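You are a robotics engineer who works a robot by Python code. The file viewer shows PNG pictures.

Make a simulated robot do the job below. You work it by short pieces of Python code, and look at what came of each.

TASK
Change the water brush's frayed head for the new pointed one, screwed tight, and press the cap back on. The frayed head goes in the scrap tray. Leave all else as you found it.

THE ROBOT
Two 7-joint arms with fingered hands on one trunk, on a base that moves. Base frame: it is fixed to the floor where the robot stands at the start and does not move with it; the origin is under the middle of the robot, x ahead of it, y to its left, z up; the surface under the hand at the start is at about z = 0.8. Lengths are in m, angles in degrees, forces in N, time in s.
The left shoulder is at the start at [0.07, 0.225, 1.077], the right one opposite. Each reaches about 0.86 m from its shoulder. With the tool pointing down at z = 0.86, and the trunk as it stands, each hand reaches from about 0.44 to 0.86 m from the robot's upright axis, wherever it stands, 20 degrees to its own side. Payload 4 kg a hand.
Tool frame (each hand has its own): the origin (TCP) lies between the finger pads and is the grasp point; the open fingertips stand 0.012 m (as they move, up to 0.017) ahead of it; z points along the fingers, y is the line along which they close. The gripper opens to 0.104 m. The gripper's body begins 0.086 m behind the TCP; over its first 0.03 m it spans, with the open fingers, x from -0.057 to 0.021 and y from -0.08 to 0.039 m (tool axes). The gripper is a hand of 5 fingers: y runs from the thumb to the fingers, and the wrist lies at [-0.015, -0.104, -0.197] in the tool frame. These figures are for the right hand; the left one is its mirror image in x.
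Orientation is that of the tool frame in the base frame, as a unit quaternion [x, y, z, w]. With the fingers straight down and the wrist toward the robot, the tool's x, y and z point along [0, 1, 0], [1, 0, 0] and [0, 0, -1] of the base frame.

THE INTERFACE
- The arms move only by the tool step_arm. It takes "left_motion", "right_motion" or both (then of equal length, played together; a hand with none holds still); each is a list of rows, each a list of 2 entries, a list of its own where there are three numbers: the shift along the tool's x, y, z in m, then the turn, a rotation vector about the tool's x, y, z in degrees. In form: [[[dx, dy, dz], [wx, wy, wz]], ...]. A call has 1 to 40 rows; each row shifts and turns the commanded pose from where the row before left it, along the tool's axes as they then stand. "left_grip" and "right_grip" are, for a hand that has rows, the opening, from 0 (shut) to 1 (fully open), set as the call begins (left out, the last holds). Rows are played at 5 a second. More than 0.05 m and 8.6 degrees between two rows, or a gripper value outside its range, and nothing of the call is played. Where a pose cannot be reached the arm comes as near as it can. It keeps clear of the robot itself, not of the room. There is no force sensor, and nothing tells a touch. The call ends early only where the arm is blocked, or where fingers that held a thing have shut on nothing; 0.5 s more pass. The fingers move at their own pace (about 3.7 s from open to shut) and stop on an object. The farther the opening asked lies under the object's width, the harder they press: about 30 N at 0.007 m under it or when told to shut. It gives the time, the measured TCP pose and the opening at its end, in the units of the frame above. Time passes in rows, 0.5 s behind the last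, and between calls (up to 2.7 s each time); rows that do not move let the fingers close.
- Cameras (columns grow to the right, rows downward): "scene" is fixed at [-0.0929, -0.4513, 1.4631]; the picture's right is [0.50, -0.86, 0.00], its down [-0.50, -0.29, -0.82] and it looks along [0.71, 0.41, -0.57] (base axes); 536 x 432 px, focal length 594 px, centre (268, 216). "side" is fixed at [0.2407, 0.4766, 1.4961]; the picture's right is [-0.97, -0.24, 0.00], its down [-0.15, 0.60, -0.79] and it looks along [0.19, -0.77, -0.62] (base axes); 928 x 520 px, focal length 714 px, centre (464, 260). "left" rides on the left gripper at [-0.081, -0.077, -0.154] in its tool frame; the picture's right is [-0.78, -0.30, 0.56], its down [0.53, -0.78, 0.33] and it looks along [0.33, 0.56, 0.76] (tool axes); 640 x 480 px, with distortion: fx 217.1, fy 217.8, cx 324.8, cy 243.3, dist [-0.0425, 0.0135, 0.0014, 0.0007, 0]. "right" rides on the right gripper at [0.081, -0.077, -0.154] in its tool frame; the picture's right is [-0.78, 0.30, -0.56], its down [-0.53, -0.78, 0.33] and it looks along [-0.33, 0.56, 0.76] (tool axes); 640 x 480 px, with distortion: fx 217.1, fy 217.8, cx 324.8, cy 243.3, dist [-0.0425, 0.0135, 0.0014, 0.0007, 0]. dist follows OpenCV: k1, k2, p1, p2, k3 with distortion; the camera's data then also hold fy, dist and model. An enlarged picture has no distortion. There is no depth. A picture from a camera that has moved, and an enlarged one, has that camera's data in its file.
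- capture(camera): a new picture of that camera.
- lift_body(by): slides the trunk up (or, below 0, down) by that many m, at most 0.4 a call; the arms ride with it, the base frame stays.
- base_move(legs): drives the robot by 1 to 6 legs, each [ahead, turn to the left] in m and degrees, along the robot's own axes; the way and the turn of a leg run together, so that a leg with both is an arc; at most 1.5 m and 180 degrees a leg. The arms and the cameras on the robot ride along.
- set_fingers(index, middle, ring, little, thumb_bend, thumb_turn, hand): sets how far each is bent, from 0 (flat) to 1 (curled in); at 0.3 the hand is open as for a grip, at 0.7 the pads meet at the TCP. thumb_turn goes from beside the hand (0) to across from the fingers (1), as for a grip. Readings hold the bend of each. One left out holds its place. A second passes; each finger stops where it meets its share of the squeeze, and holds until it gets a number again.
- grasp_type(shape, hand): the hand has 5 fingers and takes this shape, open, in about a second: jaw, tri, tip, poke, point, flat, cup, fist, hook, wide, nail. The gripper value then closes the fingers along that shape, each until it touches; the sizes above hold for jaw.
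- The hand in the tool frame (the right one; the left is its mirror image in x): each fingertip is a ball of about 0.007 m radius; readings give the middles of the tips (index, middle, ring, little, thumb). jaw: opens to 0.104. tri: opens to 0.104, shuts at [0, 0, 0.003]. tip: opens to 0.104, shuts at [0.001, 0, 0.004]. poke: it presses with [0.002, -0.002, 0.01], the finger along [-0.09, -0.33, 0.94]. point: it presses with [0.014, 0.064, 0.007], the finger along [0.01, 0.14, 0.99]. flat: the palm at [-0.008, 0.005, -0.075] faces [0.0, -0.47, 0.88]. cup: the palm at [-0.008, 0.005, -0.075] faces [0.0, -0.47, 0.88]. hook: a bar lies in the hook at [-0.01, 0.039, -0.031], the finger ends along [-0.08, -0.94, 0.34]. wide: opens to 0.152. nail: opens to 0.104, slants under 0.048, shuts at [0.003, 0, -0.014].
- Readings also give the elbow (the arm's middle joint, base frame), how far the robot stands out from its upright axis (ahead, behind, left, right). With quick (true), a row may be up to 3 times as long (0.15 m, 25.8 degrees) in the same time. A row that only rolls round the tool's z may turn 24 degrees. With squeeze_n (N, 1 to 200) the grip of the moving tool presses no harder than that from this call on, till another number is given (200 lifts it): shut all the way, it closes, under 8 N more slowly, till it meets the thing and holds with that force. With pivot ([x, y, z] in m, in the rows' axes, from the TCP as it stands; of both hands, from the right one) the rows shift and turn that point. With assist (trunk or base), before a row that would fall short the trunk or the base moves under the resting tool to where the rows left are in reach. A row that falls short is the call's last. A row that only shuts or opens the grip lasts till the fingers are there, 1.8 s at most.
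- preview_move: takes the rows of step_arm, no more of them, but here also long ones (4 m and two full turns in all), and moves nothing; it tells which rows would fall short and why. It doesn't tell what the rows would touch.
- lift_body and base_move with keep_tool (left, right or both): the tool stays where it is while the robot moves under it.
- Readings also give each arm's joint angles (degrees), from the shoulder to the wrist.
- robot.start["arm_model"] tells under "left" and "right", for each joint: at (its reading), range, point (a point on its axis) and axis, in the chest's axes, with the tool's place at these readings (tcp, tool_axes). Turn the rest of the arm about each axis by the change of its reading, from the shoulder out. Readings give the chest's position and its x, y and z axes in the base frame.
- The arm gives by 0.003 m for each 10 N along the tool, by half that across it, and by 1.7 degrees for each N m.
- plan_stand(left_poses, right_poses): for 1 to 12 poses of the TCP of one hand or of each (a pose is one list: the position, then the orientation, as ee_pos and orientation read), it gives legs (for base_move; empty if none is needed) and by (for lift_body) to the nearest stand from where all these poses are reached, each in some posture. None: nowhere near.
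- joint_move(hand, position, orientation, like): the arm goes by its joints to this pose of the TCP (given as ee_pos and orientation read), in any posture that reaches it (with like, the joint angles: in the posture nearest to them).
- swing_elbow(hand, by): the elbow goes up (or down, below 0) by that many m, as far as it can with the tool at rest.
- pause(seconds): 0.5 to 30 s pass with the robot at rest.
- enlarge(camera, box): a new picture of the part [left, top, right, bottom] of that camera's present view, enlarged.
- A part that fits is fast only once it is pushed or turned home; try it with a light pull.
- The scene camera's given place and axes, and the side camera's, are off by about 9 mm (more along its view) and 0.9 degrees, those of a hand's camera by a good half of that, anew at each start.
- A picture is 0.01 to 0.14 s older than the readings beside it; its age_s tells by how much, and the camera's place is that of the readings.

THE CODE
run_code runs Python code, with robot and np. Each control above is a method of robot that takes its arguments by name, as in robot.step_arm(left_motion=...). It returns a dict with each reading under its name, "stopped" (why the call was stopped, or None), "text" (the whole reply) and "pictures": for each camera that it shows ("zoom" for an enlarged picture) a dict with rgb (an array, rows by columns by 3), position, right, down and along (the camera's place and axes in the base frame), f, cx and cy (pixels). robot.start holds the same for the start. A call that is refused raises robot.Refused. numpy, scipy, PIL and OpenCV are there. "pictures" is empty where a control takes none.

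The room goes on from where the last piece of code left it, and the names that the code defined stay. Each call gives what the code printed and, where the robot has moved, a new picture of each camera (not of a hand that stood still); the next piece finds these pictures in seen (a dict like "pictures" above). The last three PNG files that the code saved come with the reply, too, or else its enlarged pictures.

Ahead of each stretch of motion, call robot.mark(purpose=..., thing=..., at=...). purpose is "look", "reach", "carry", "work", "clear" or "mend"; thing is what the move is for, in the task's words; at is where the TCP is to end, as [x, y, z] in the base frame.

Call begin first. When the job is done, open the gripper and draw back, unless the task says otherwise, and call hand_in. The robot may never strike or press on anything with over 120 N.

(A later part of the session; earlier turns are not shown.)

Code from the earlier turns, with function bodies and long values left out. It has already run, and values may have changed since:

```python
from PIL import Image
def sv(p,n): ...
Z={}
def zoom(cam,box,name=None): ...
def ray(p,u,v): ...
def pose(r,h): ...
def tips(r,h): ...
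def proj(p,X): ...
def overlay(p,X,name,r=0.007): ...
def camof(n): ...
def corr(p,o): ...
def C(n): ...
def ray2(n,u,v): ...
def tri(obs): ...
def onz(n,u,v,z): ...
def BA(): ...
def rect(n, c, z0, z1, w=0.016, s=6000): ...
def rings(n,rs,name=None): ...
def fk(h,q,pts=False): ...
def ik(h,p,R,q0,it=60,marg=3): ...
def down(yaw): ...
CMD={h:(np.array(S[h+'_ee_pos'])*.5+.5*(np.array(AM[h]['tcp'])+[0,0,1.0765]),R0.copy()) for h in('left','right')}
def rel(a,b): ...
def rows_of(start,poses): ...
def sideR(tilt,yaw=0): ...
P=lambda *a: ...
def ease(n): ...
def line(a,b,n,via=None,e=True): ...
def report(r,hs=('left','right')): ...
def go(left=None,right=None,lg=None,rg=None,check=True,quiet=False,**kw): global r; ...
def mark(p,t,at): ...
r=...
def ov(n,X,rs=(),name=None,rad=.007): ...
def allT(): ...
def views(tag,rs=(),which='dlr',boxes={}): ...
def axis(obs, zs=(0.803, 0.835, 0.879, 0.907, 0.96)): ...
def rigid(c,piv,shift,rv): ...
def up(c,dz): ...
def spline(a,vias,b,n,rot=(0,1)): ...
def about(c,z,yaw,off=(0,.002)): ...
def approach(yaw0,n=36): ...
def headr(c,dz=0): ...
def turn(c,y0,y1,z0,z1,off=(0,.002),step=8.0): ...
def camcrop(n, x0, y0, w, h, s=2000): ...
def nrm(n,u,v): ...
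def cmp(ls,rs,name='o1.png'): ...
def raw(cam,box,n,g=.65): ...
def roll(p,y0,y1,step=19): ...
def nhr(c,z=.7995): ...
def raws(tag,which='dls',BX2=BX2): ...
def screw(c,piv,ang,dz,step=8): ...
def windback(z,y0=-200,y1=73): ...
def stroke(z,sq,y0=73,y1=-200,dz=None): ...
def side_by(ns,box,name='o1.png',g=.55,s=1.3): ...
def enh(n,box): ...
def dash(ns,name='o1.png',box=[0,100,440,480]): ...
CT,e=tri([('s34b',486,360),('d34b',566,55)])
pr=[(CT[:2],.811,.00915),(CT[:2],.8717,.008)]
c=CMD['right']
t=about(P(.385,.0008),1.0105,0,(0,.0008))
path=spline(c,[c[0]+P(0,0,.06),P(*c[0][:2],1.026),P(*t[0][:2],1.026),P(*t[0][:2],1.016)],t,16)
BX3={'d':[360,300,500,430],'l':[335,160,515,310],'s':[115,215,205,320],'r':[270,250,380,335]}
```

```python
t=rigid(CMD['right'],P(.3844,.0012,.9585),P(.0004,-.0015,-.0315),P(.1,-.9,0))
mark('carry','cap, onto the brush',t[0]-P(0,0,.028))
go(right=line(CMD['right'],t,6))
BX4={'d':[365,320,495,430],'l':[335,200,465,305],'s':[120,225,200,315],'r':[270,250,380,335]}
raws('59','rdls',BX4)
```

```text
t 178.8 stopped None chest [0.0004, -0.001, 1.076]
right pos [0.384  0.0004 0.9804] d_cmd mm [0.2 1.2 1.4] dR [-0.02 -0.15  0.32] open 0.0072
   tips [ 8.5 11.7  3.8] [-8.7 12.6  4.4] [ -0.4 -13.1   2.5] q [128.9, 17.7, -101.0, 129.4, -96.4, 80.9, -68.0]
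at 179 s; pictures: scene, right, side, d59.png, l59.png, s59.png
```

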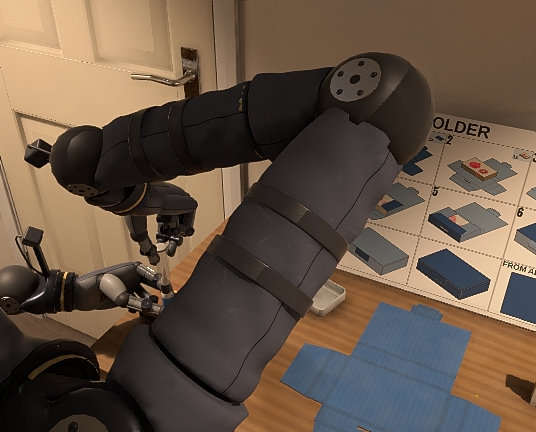

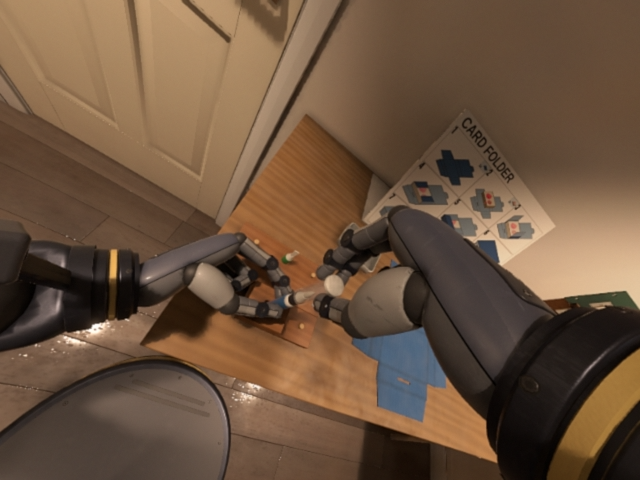

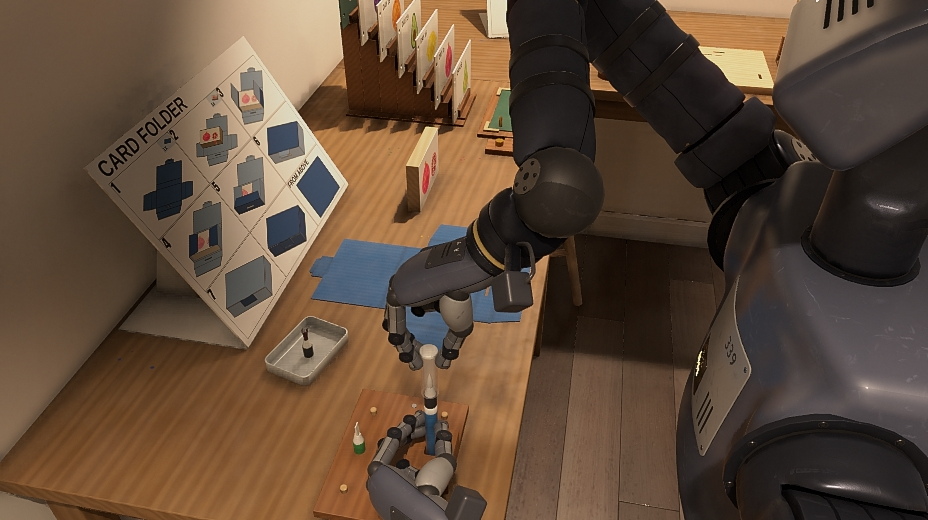

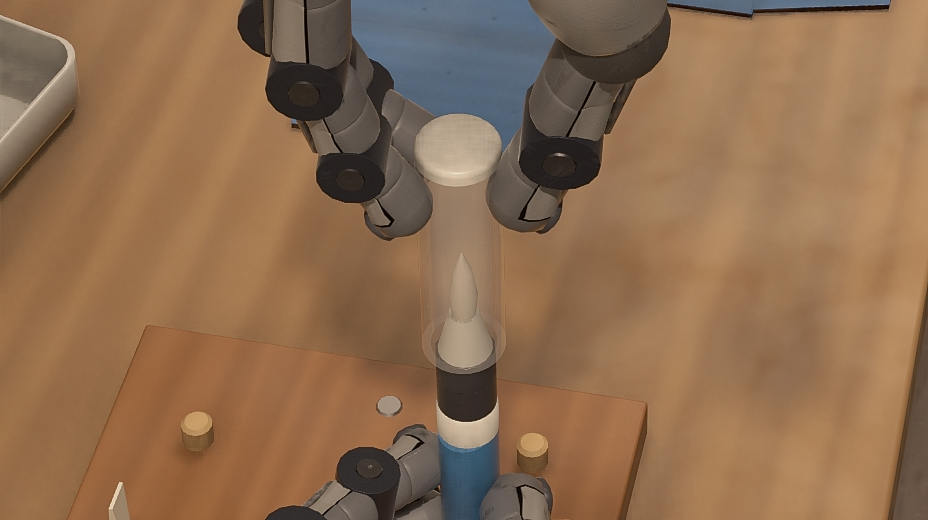

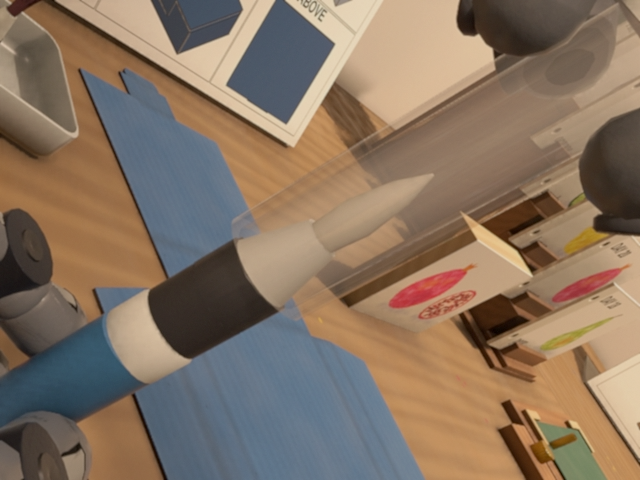

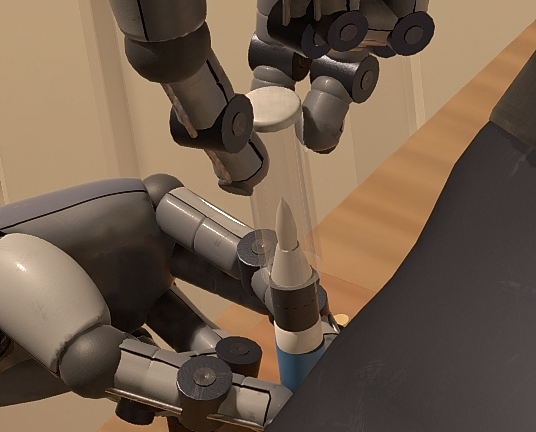

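```python
c=CMD['right'];t1=(c[0]+P(-.0003,.0003,-.020),c[1]);t2=(c[0]+P(-.0003,.0005,-.0325),c[1])
mark('work','cap, press home',t2[0])
go(right=line(c,t1,5,e=False)+line(t1,t2,6,e=False));report(r,['left'])
BX5={'d':[370,345,490,435],'l':[335,205,460,305],'s':[125,240,200,315],'r':[270,250,380,335]}
raws('60','rdls',BX5)
a=nrm('l18',240,50)
Image.fromarray(np.hstack([camcrop(n,*a,.44,.34,1500) for n in('l11','l60')])).save('o1.png')
```

```text
t 181.2 stopped None chest [-0.0001, 0.0009, 1.0767]
right pos [0.3836 0.0005 0.952 ] d_cmd mm [0.1 0.8 5.5] dR [-0.1  -0.4   0.32] open 0.0088
   tips [ 8.5 11.7  3.8] [-9.2 10.7  3.7] [ -0.1 -12.5   2.7] q [126.1, 16.1, -103.8, 131.2, -101.3, 80.3, -63.9]
t 181.2 stopped None chest [-0.0001, 0.0009, 1.0767]
left pos [0.3882 0.0067 0.8787] d_cmd mm [0.2 0.3 0.4] dR [ 0.34 -0.05 -0.1 ] open 0.0057
   tips [-9.4  8.2  3.7] [8.5 9.7 5.2] [  0.8 -13.9   2.9] q [2.2, 42.5, -34.1, 135.5, 36.7, -25.3, 88.9]
at 181 s; pictures: scene, right, side, l60.png, s60.png, o1.png
```

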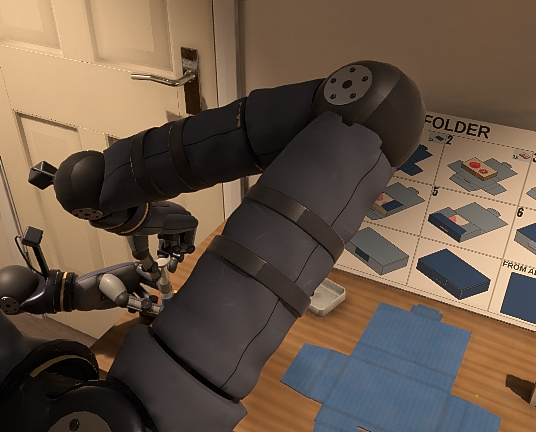

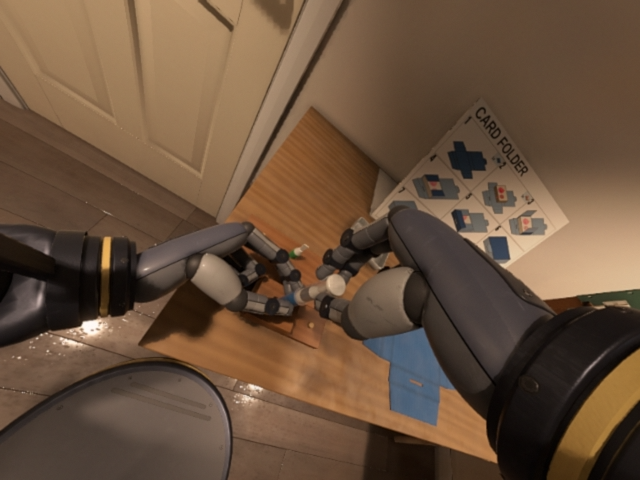

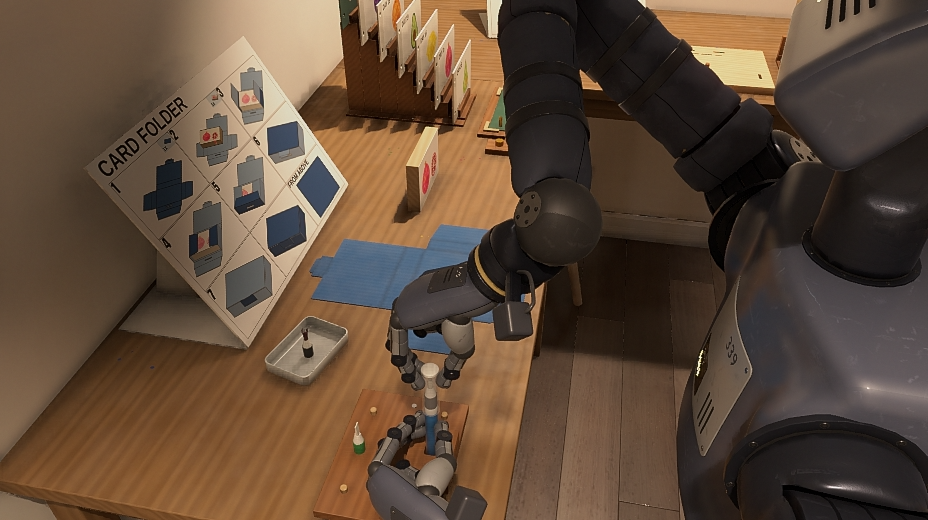

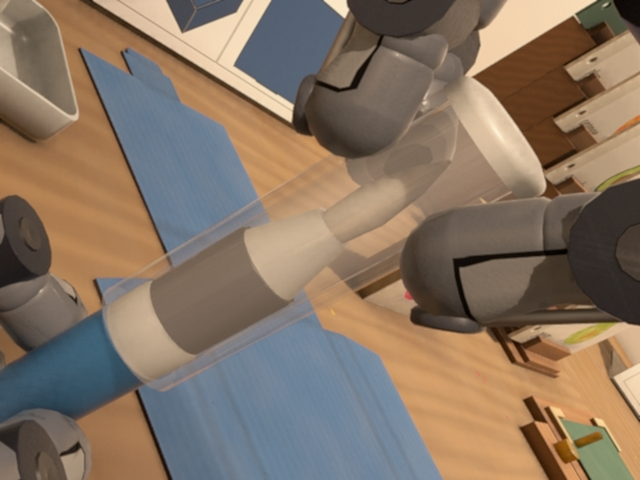

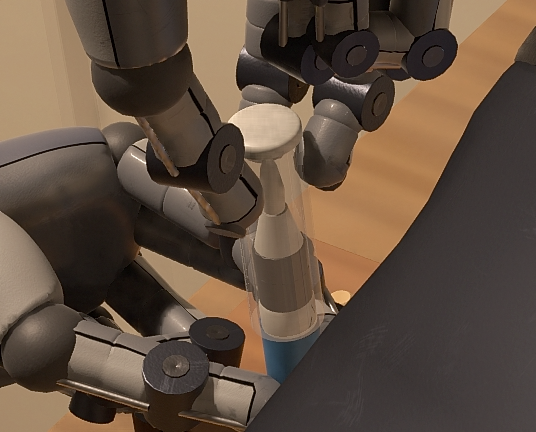

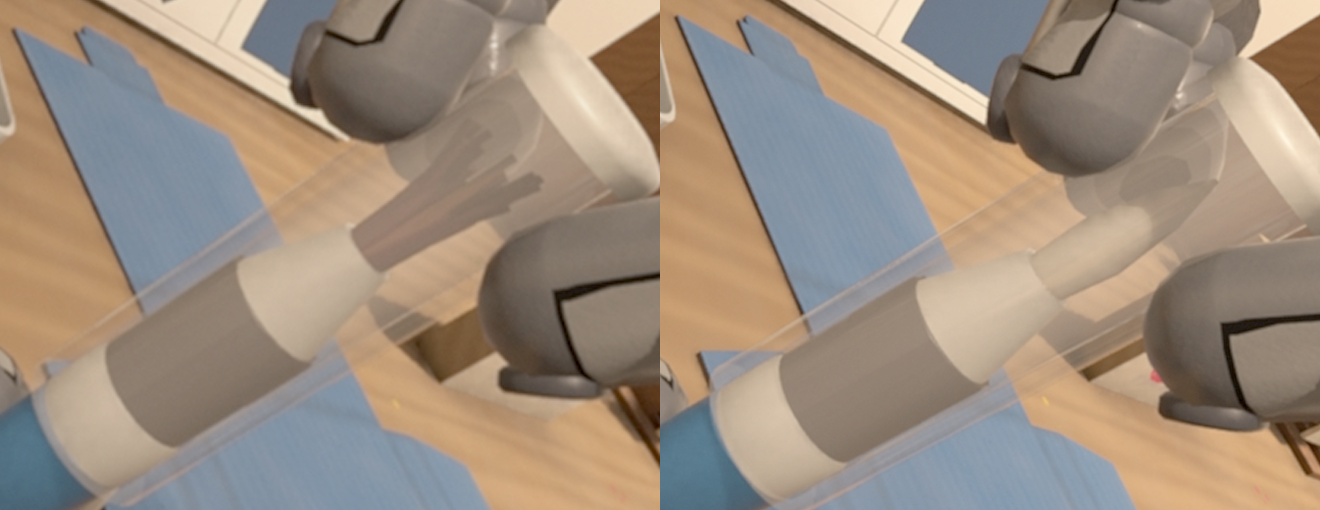

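```python
ims=[rect('s11',P(.3855,.0014),.885,.975,s=9000),rect('s60',P(.3847,0),.885,.975,s=9000),rect('d11',P(.3855,.0014),.885,.975,s=9000),rect('d60',P(.3847,0),.885,.975,s=9000),rect('l11',P(.3855,.0014),.885,.975,s=9000),rect('l60',P(.3847,0),.885,.975,s=9000)]
Image.fromarray(np.hstack(ims)).save('o1.png')
```

```text
at 181 s; pictures: o1.png
```

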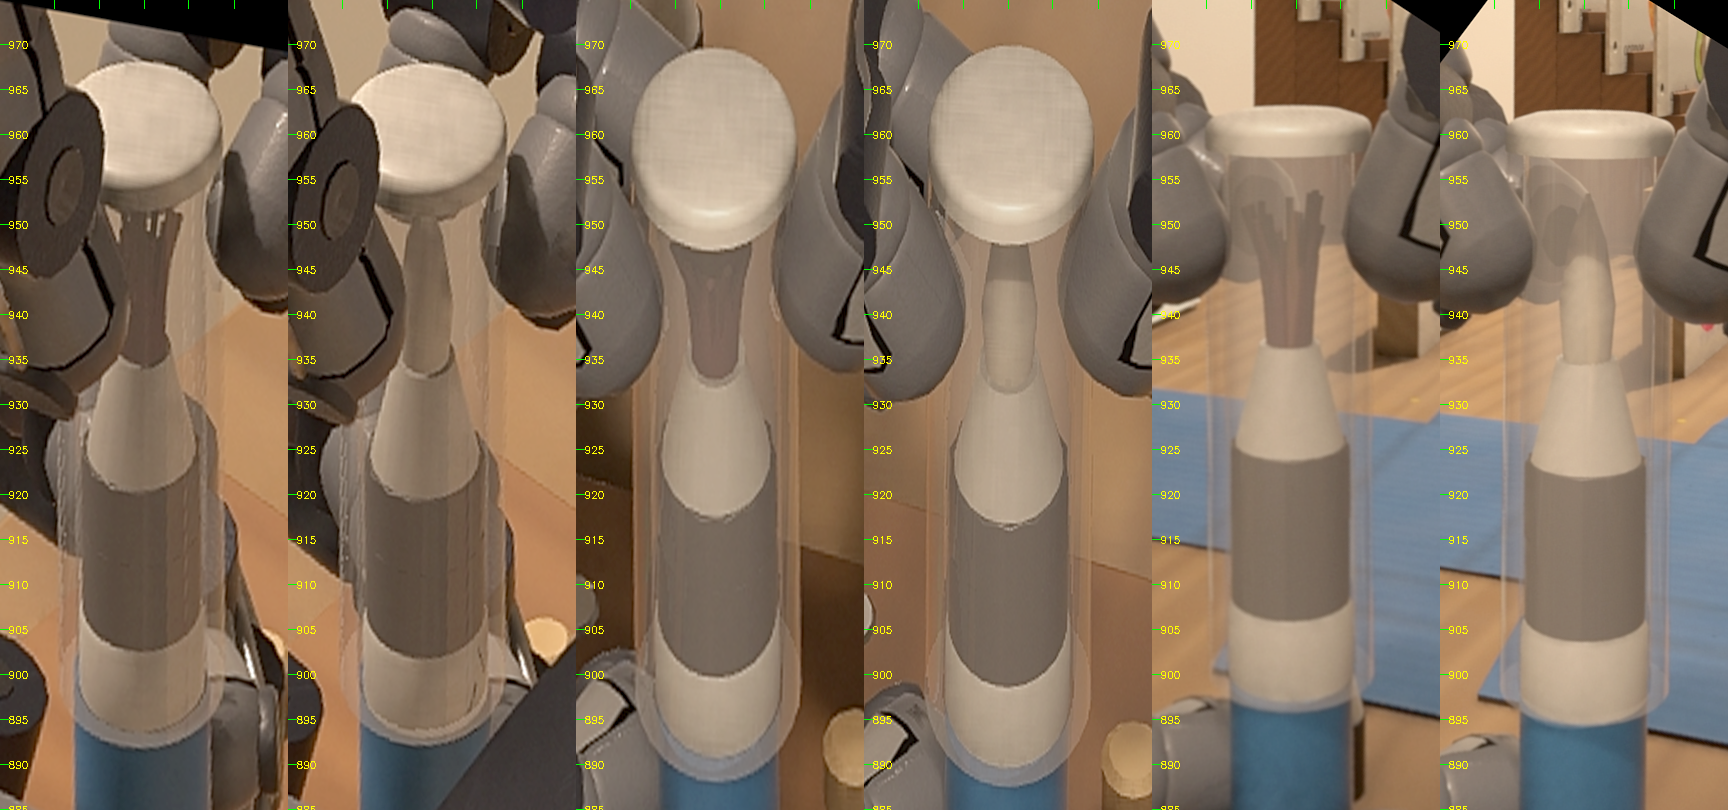

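```python
t=up(CMD['right'],-.004)
mark('work','cap, press home',t[0])
go(right=line(CMD['right'],t,4,e=False),rg=0,squeeze_n=18);report(r,['left'])
raws('61','rdls',BX5)
def capcmp(tags):
    ims=[rect(w+tg,P(.3855,.0014) if tg=='11' else P(.3847,0),.885,.975,w=.012,s=9000) for w in 'sdl' for tg in tags]
    Image.fromarray(np.hstack(ims)).save('o1.png')
capcmp(['11','60','61'])
```

```text
t 182.1 stopped None chest [-0.0004, 0.0007, 1.0767]
right pos [0.3839 0.0012 0.9511] d_cmd mm [0.4 1.5 8.6] dR [-0.02 -0.48  0.32] open 0.0095
   tips [ 9.9 10.   3.8] [-11.   10.1   2.3] [  0.4 -11.3   1.9] q [125.8, 16.0, -104.1, 131.2, -101.9, 80.2, -63.6]
t 182.1 stopped None chest [-0.0004, 0.0007, 1.0767]
left pos [0.3883 0.0067 0.8787] d_cmd mm [0.3 0.3 0.4] dR [ 0.34 -0.05 -0.1 ] open 0.0057
   tips [-9.4  8.2  3.7] [8.5 9.7 5.2] [  0.8 -13.9   2.9] q [2.2, 42.5, -34.1, 135.4, 36.8, -25.3, 88.9]
at 182 s; pictures: scene, side, l61.png, s61.png, o1.png
```

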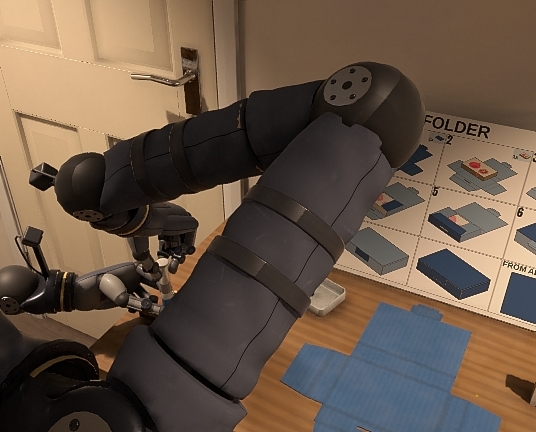

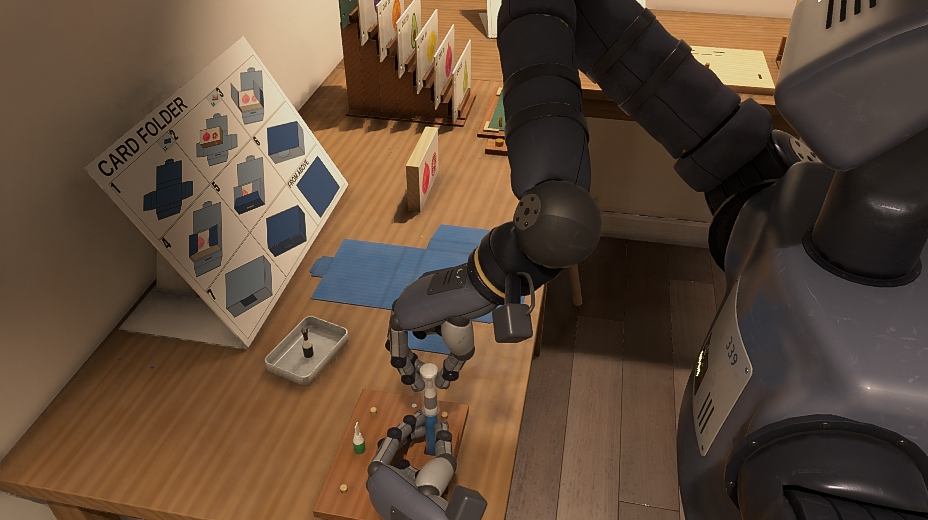

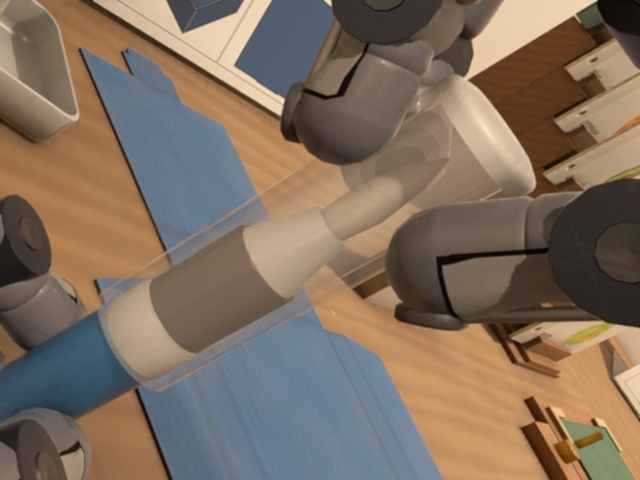

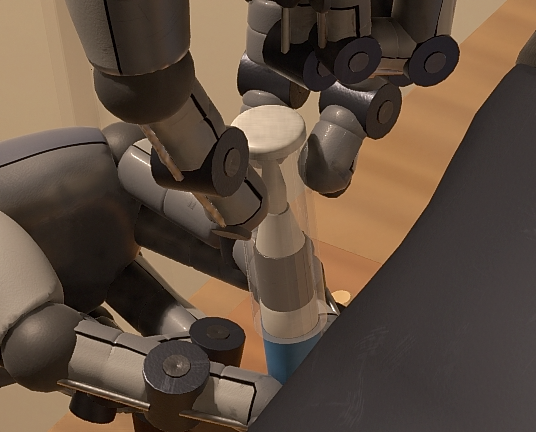

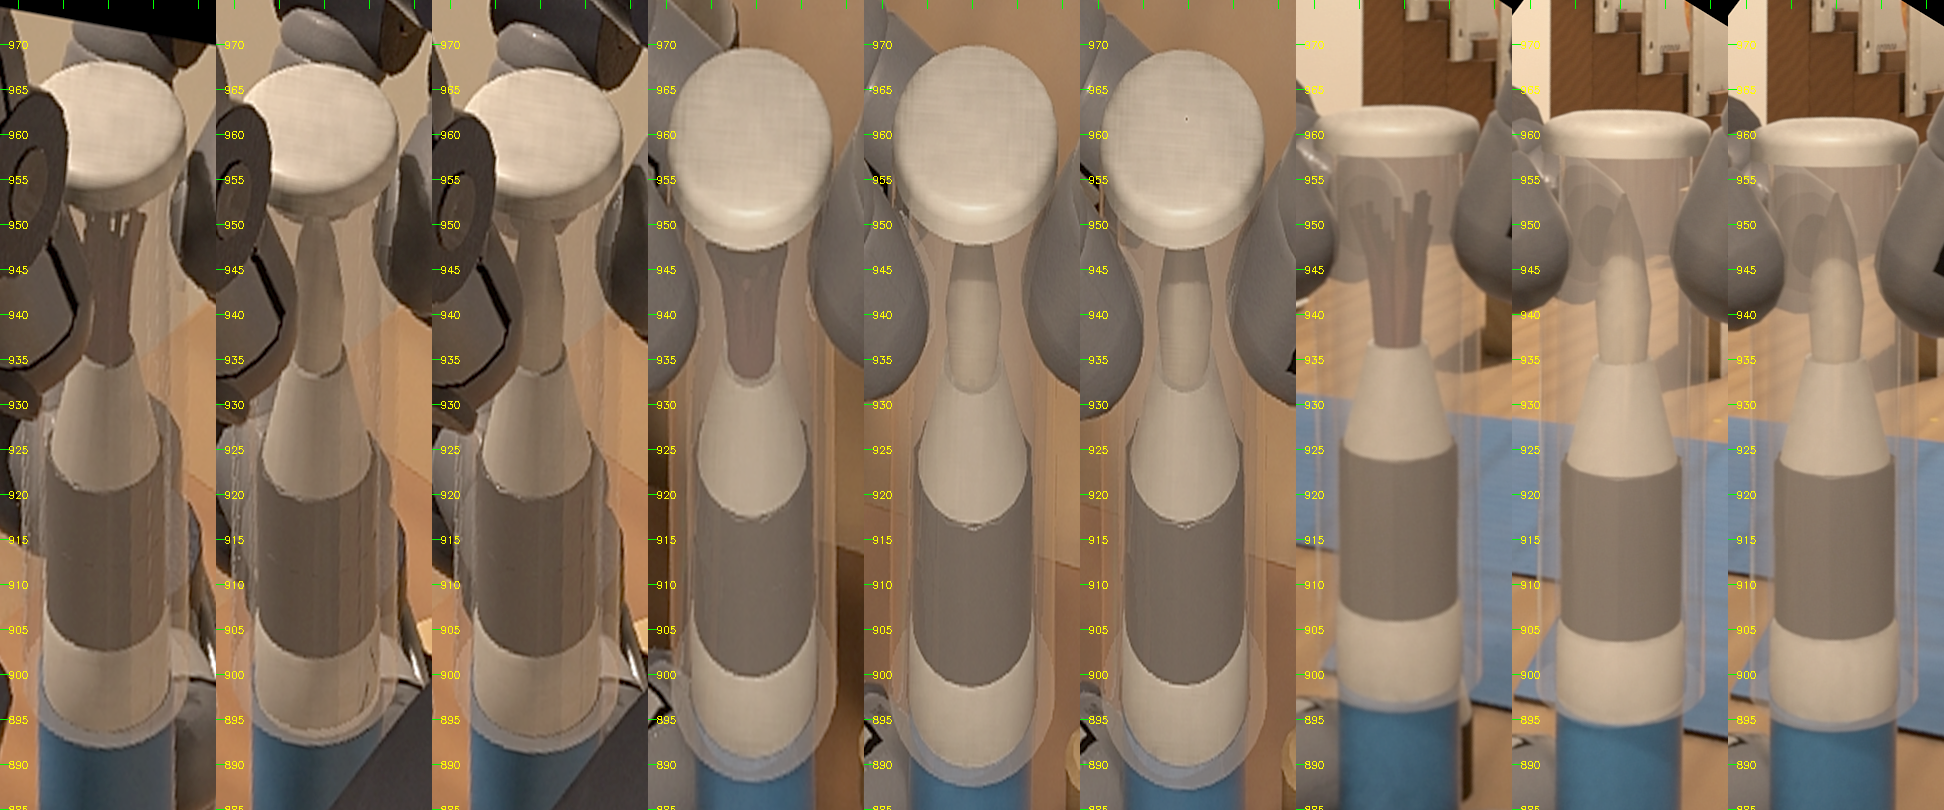

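```python
t=up(CMD['right'],.0093)
mark('work','cap, light pull to check',t[0])
go(right=line(CMD['right'],t,5));report(r,['left'])
raws('62','rdls',BX5)
capcmp(['11','61','62'])
```

```text
t 183.4 stopped None chest [0.0005, -0.0001, 1.075]
right pos [ 0.385  -0.0005  0.9513] d_cmd mm [ 1.5 -0.2 -0.5] dR [-0.18 -0.15  0.32] open 0.0088
   tips [ 9.2 11.1  3.5] [-7.9 10.8  4.8] [ -0.4 -11.9   3.7] q [126.1, 16.2, -103.7, 131.1, -101.0, 80.4, -64.2]
t 183.4 stopped None chest [0.0005, -0.0001, 1.075]
left pos [0.3884 0.0064 0.8788] d_cmd mm [0.4 0.  0.5] dR [ 0.34 -0.05 -0.1 ] open 0.0057
   tips [-9.4  8.2  3.7] [8.5 9.7 5.2] [  0.8 -13.9   2.9] q [2.2, 42.5, -34.0, 135.6, 36.7, -25.4, 89.0]
at 183 s; pictures: scene, side, l62.png, s62.png, o1.png
```

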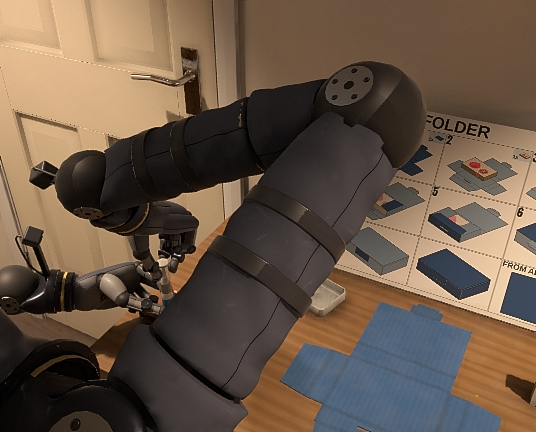

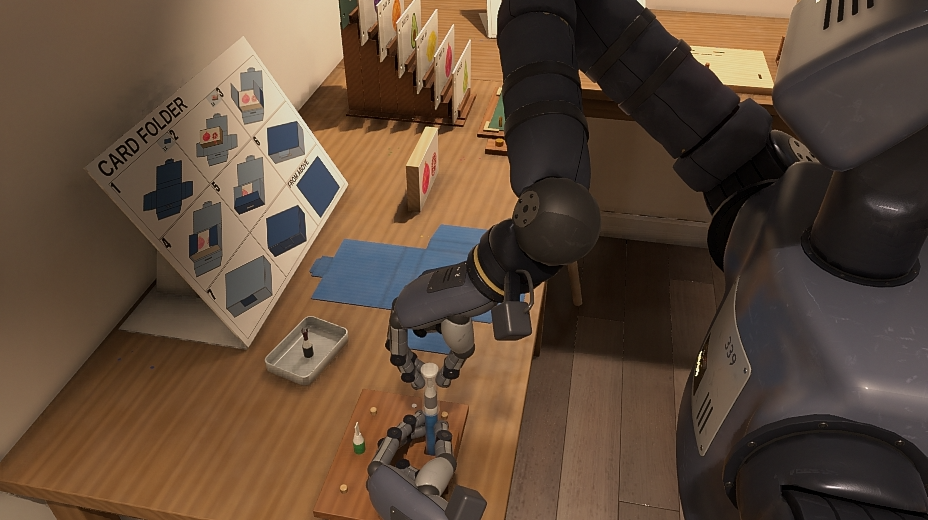

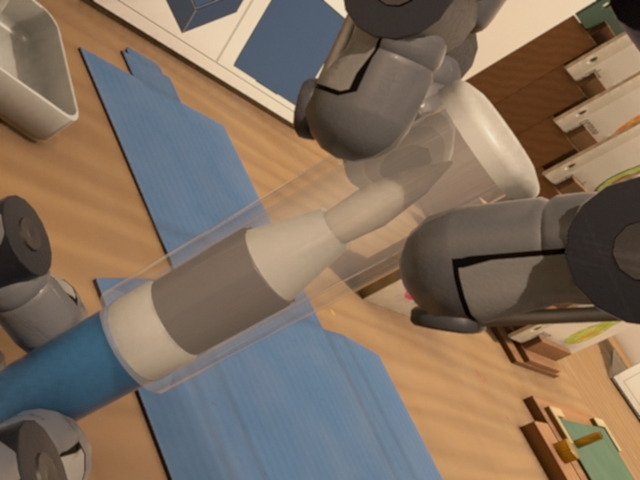

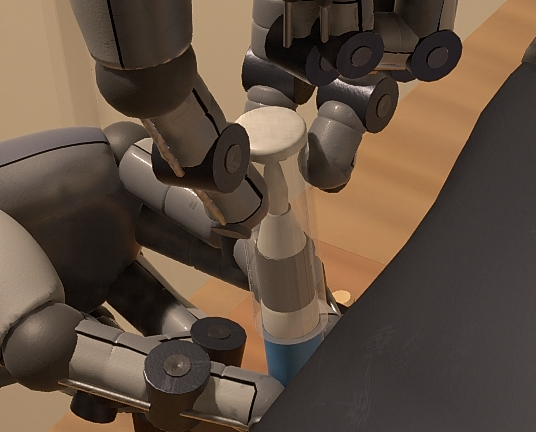

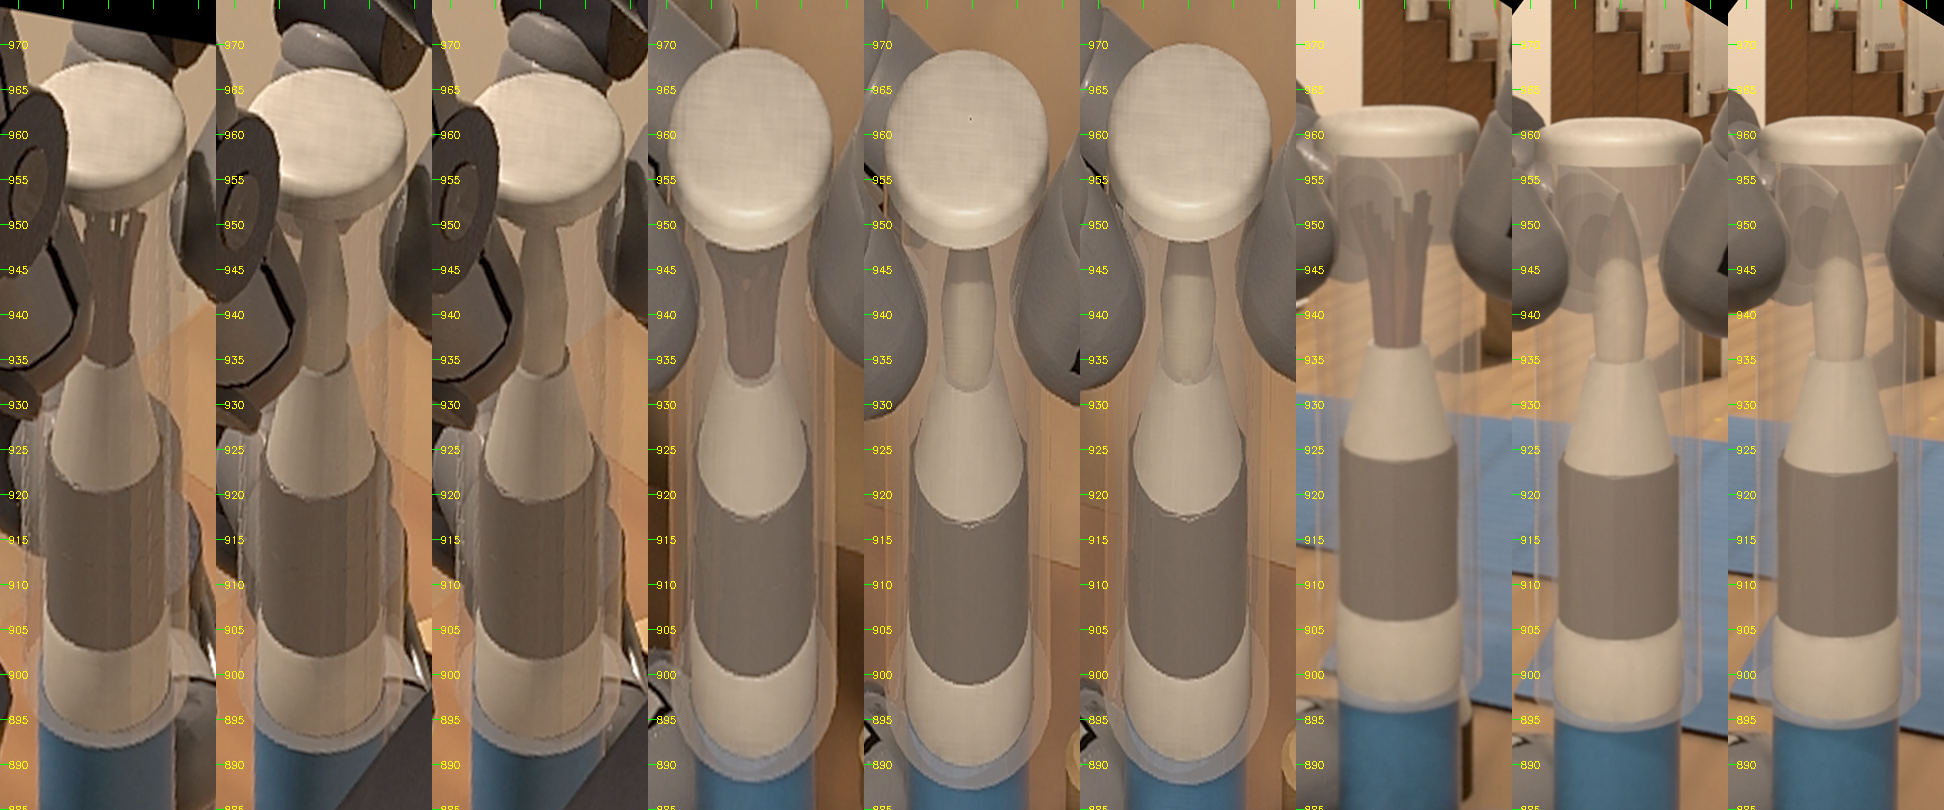

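```python
t=up(CMD['right'],.0015)
go(right=[t]);report(r,['left'])
raws('63','rdls',BX5)
capcmp(['11','62','63'])
```

```text
t 184.1 stopped None chest [0.0005, -0.0001, 1.0751]
right pos [ 0.3831 -0.0003  0.9518] d_cmd mm [-0.4 -0.  -1.5] dR [-0.18 -0.15  0.32] open 0.0077
   tips [ 8.9 11.1  4. ] [-7.9 10.8  4.8] [ -0.4 -11.9   3.7] q [126.1, 16.3, -103.6, 131.0, -100.8, 80.4, -64.4]
t 184.1 stopped None chest [0.0005, -0.0001, 1.0751]
left pos [0.3874 0.0062 0.8786] d_cmd mm [-0.6 -0.2  0.3] dR [ 0.29 -0.1  -0.16] open 0.0057
   tips [-9.4  8.2  3.7] [8.5 9.7 5.2] [  0.8 -13.9   2.9] q [2.2, 42.5, -34.0, 135.6, 36.7, -25.4, 89.0]
at 184 s; pictures: scene, side, l63.png, s63.png, o1.png
```

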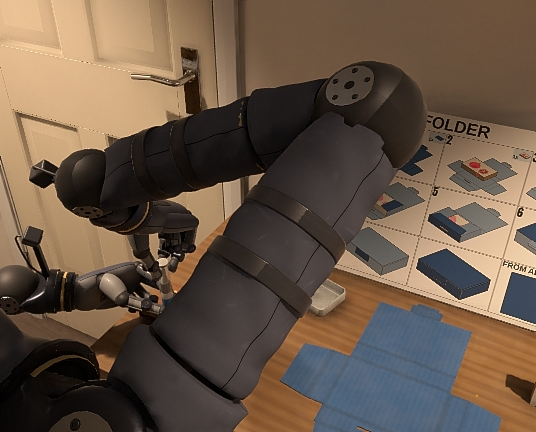

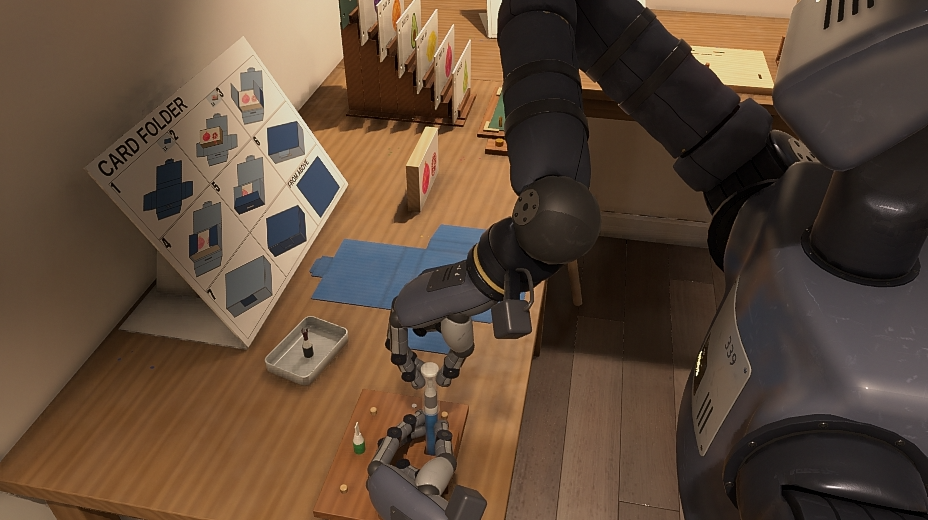

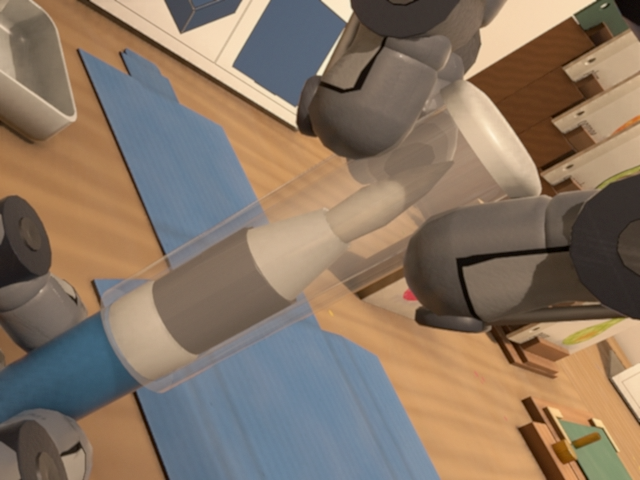

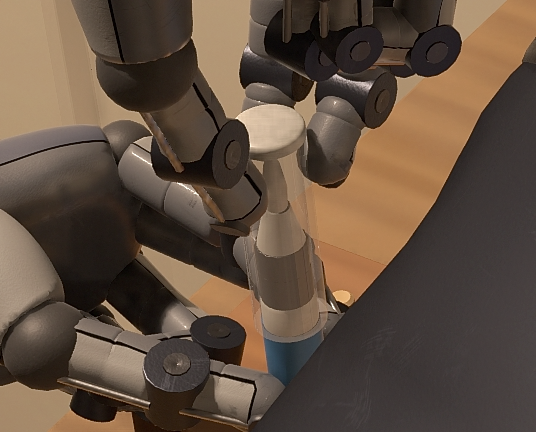

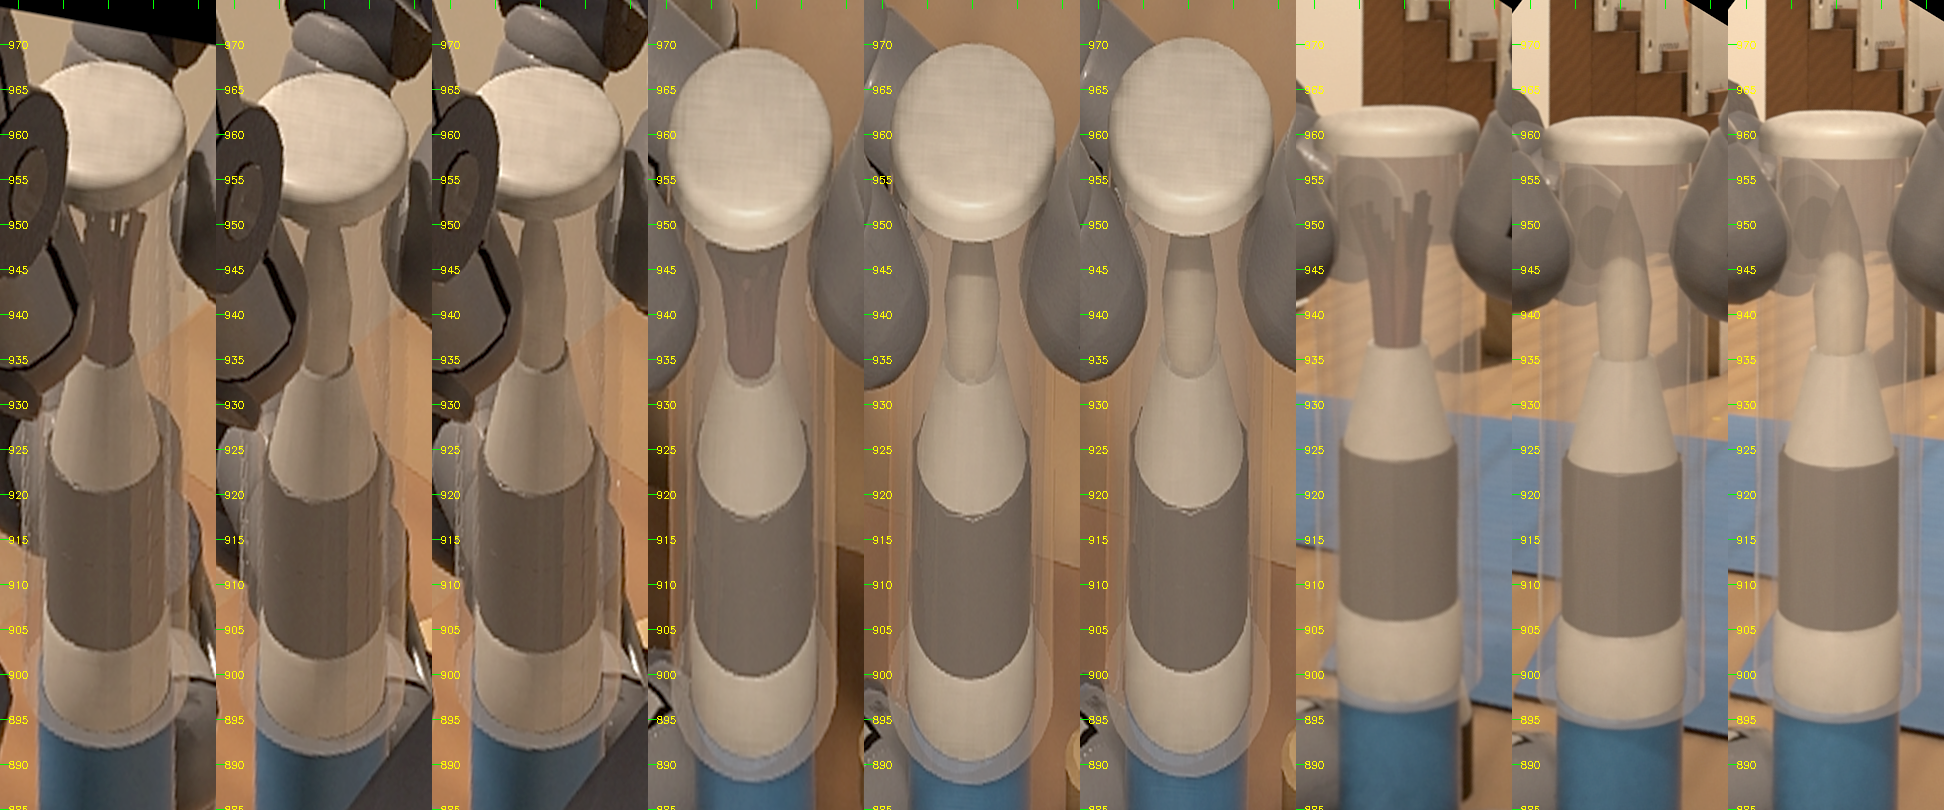

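```python
go(right=[up(CMD['right'],-.003)],quiet=True)
cl,cr=CMD['left'],CMD['right']
tl=(cl[0]+P(0,.12,.06),cl[1]);tr=(P(.42,-.16,1.06),down(0))
mark('clear','water brush',tr[0])
go(left=[cl],right=[cr],lg=.32,rg=.34,check=False)
go(left=spline(cl,[cl[0]+P(0,.06,.012)],tl,10),right=spline(cr,[cr[0]+P(0,0,.04),cr[0]+P(0,0,.09)],tr,10))
zoom('scene',[125,245,355,385],'s70');zoom('side',[250,300,500,515],'d70')
Z['s71']=robot.enlarge(camera='scene',box=[120,250,220,340])['pictures']['zoom'];Z['d71']=robot.enlarge(camera='side',box=[385,355,485,465])['pictures']['zoom']
Image.fromarray(np.hstack([rect(n,P(.3855,.0014),.825,.975) for n in('s1','s71','d1','d71')])).save('o1.png')
```

```text
t 186.4 stopped None chest [0.0003, -0.0001, 1.0751]
left pos [0.3874 0.0061 0.8783] d_cmd mm [-0.6 -0.3  0. ] dR [ 0.34 -0.05 -0.1 ] open 0.0324
   tips [-9.4 23.2  4.5] [ 9.4 23.1  4.1] [ -0.1 -25.    3.2] q [2.2, 42.5, -34.0, 135.6, 36.7, -25.4, 89.0]
right pos [0.3844 0.0008 0.9519] d_cmd mm [0.9 1.1 1.6] dR [ 0.06 -0.07  0.24] open 0.0345
   tips [ 8.5 23.9  4.4] [-8.9 25.4  4.6] [ -0.2 -25.9   3. ] q [125.9, 16.0, -103.8, 131.1, -101.2, 80.4, -64.0]
t 188.9 stopped None chest [-0.0001, 0.0003, 1.0777]
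left pos [0.3879 0.1259 0.9393] d_cmd mm [-0.1 -0.5  1. ] dR [ 0.34 -0.05 -0.1 ] open 0.0324
   tips [-9.4 23.2  4.5] [ 9.4 23.1  4.1] [ -0.1 -25.    3.2] q [2.3, 84.1, -29.0, 138.5, 59.0, 3.7, 95.0]
right pos [ 0.4207 -0.1604  1.0612] d_cmd mm [ 0.7 -0.4  1.2] dR [-0.32 -0.    0.24] open 0.0347
   tips [ 8.5 23.9  4.4] [-8.9 25.4  4.6] [ -0.2 -25.9   3. ] q [133.4, 51.9, -97.7, 129.6, -88.8, 85.3, -102.9]
at 189 s; pictures: scene, right, left, side, s70.png, d70.png, o1.png
```

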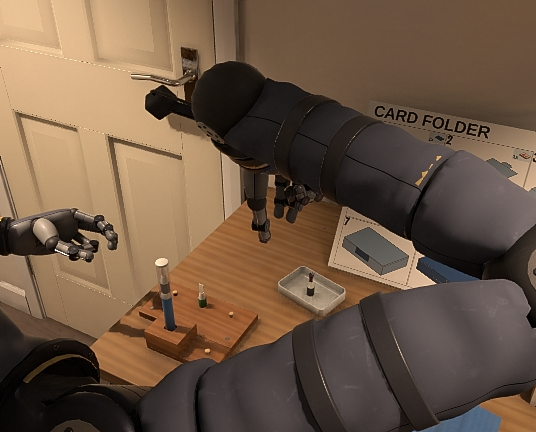

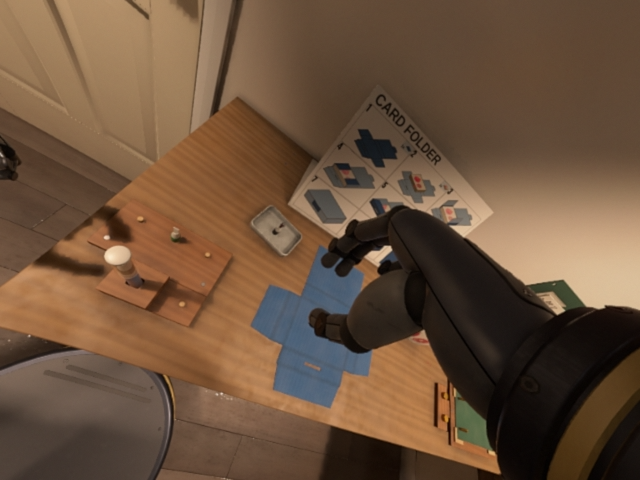

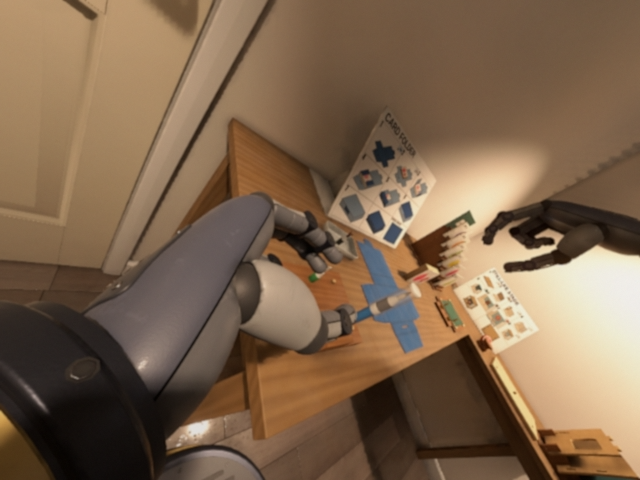

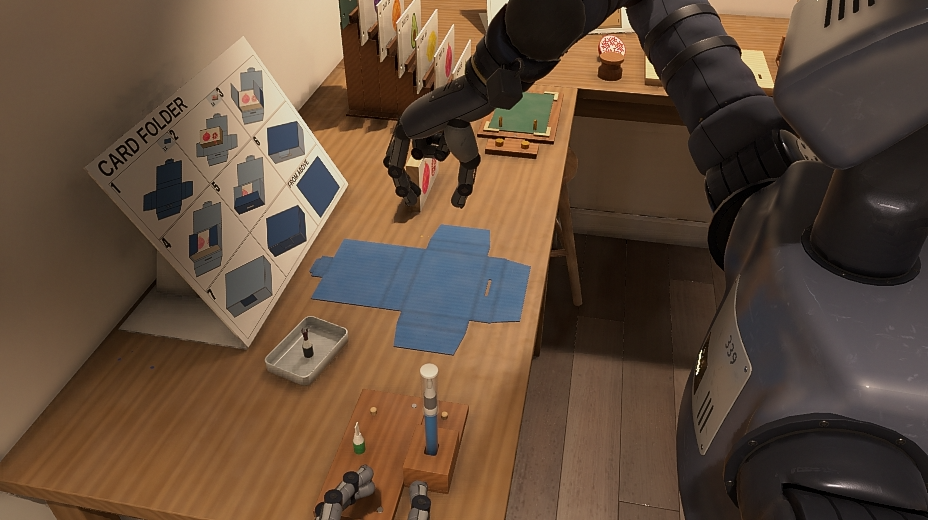

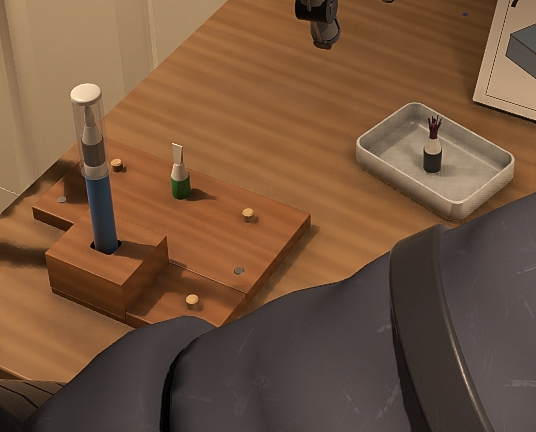

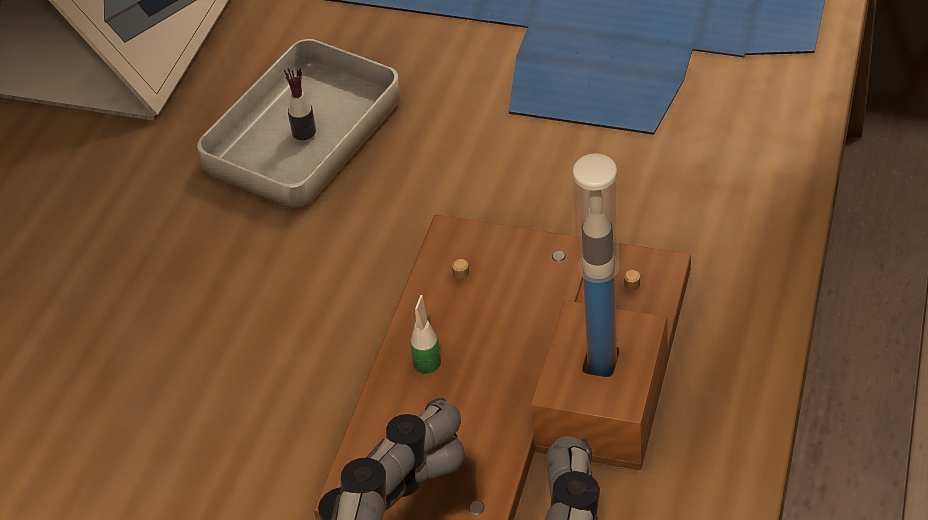

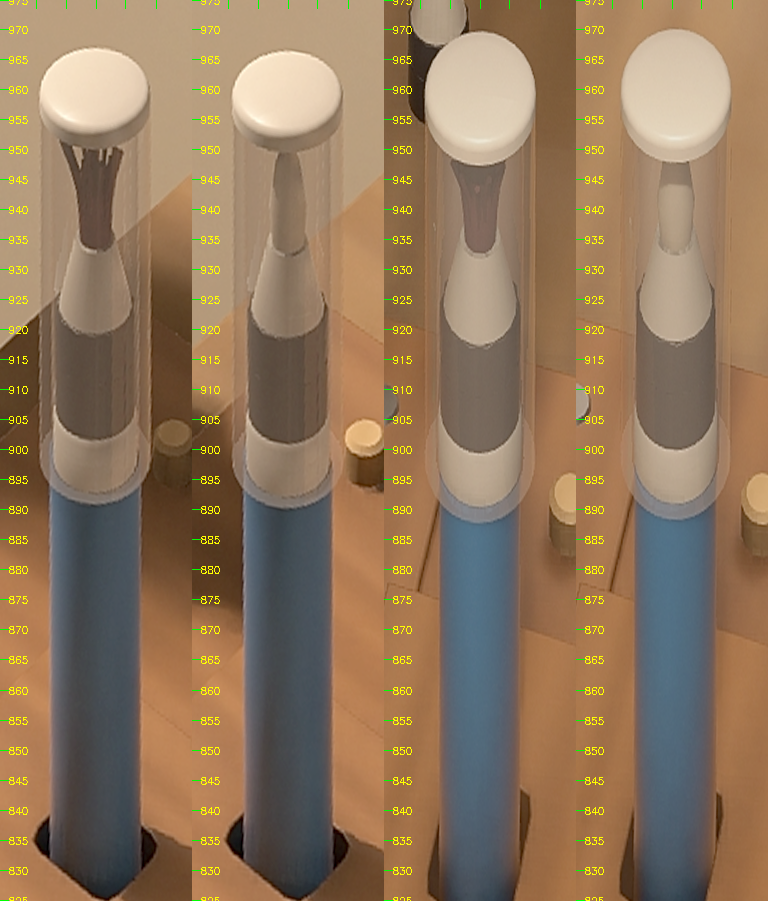

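Request:
hand_in()

```text
Handed in.
```

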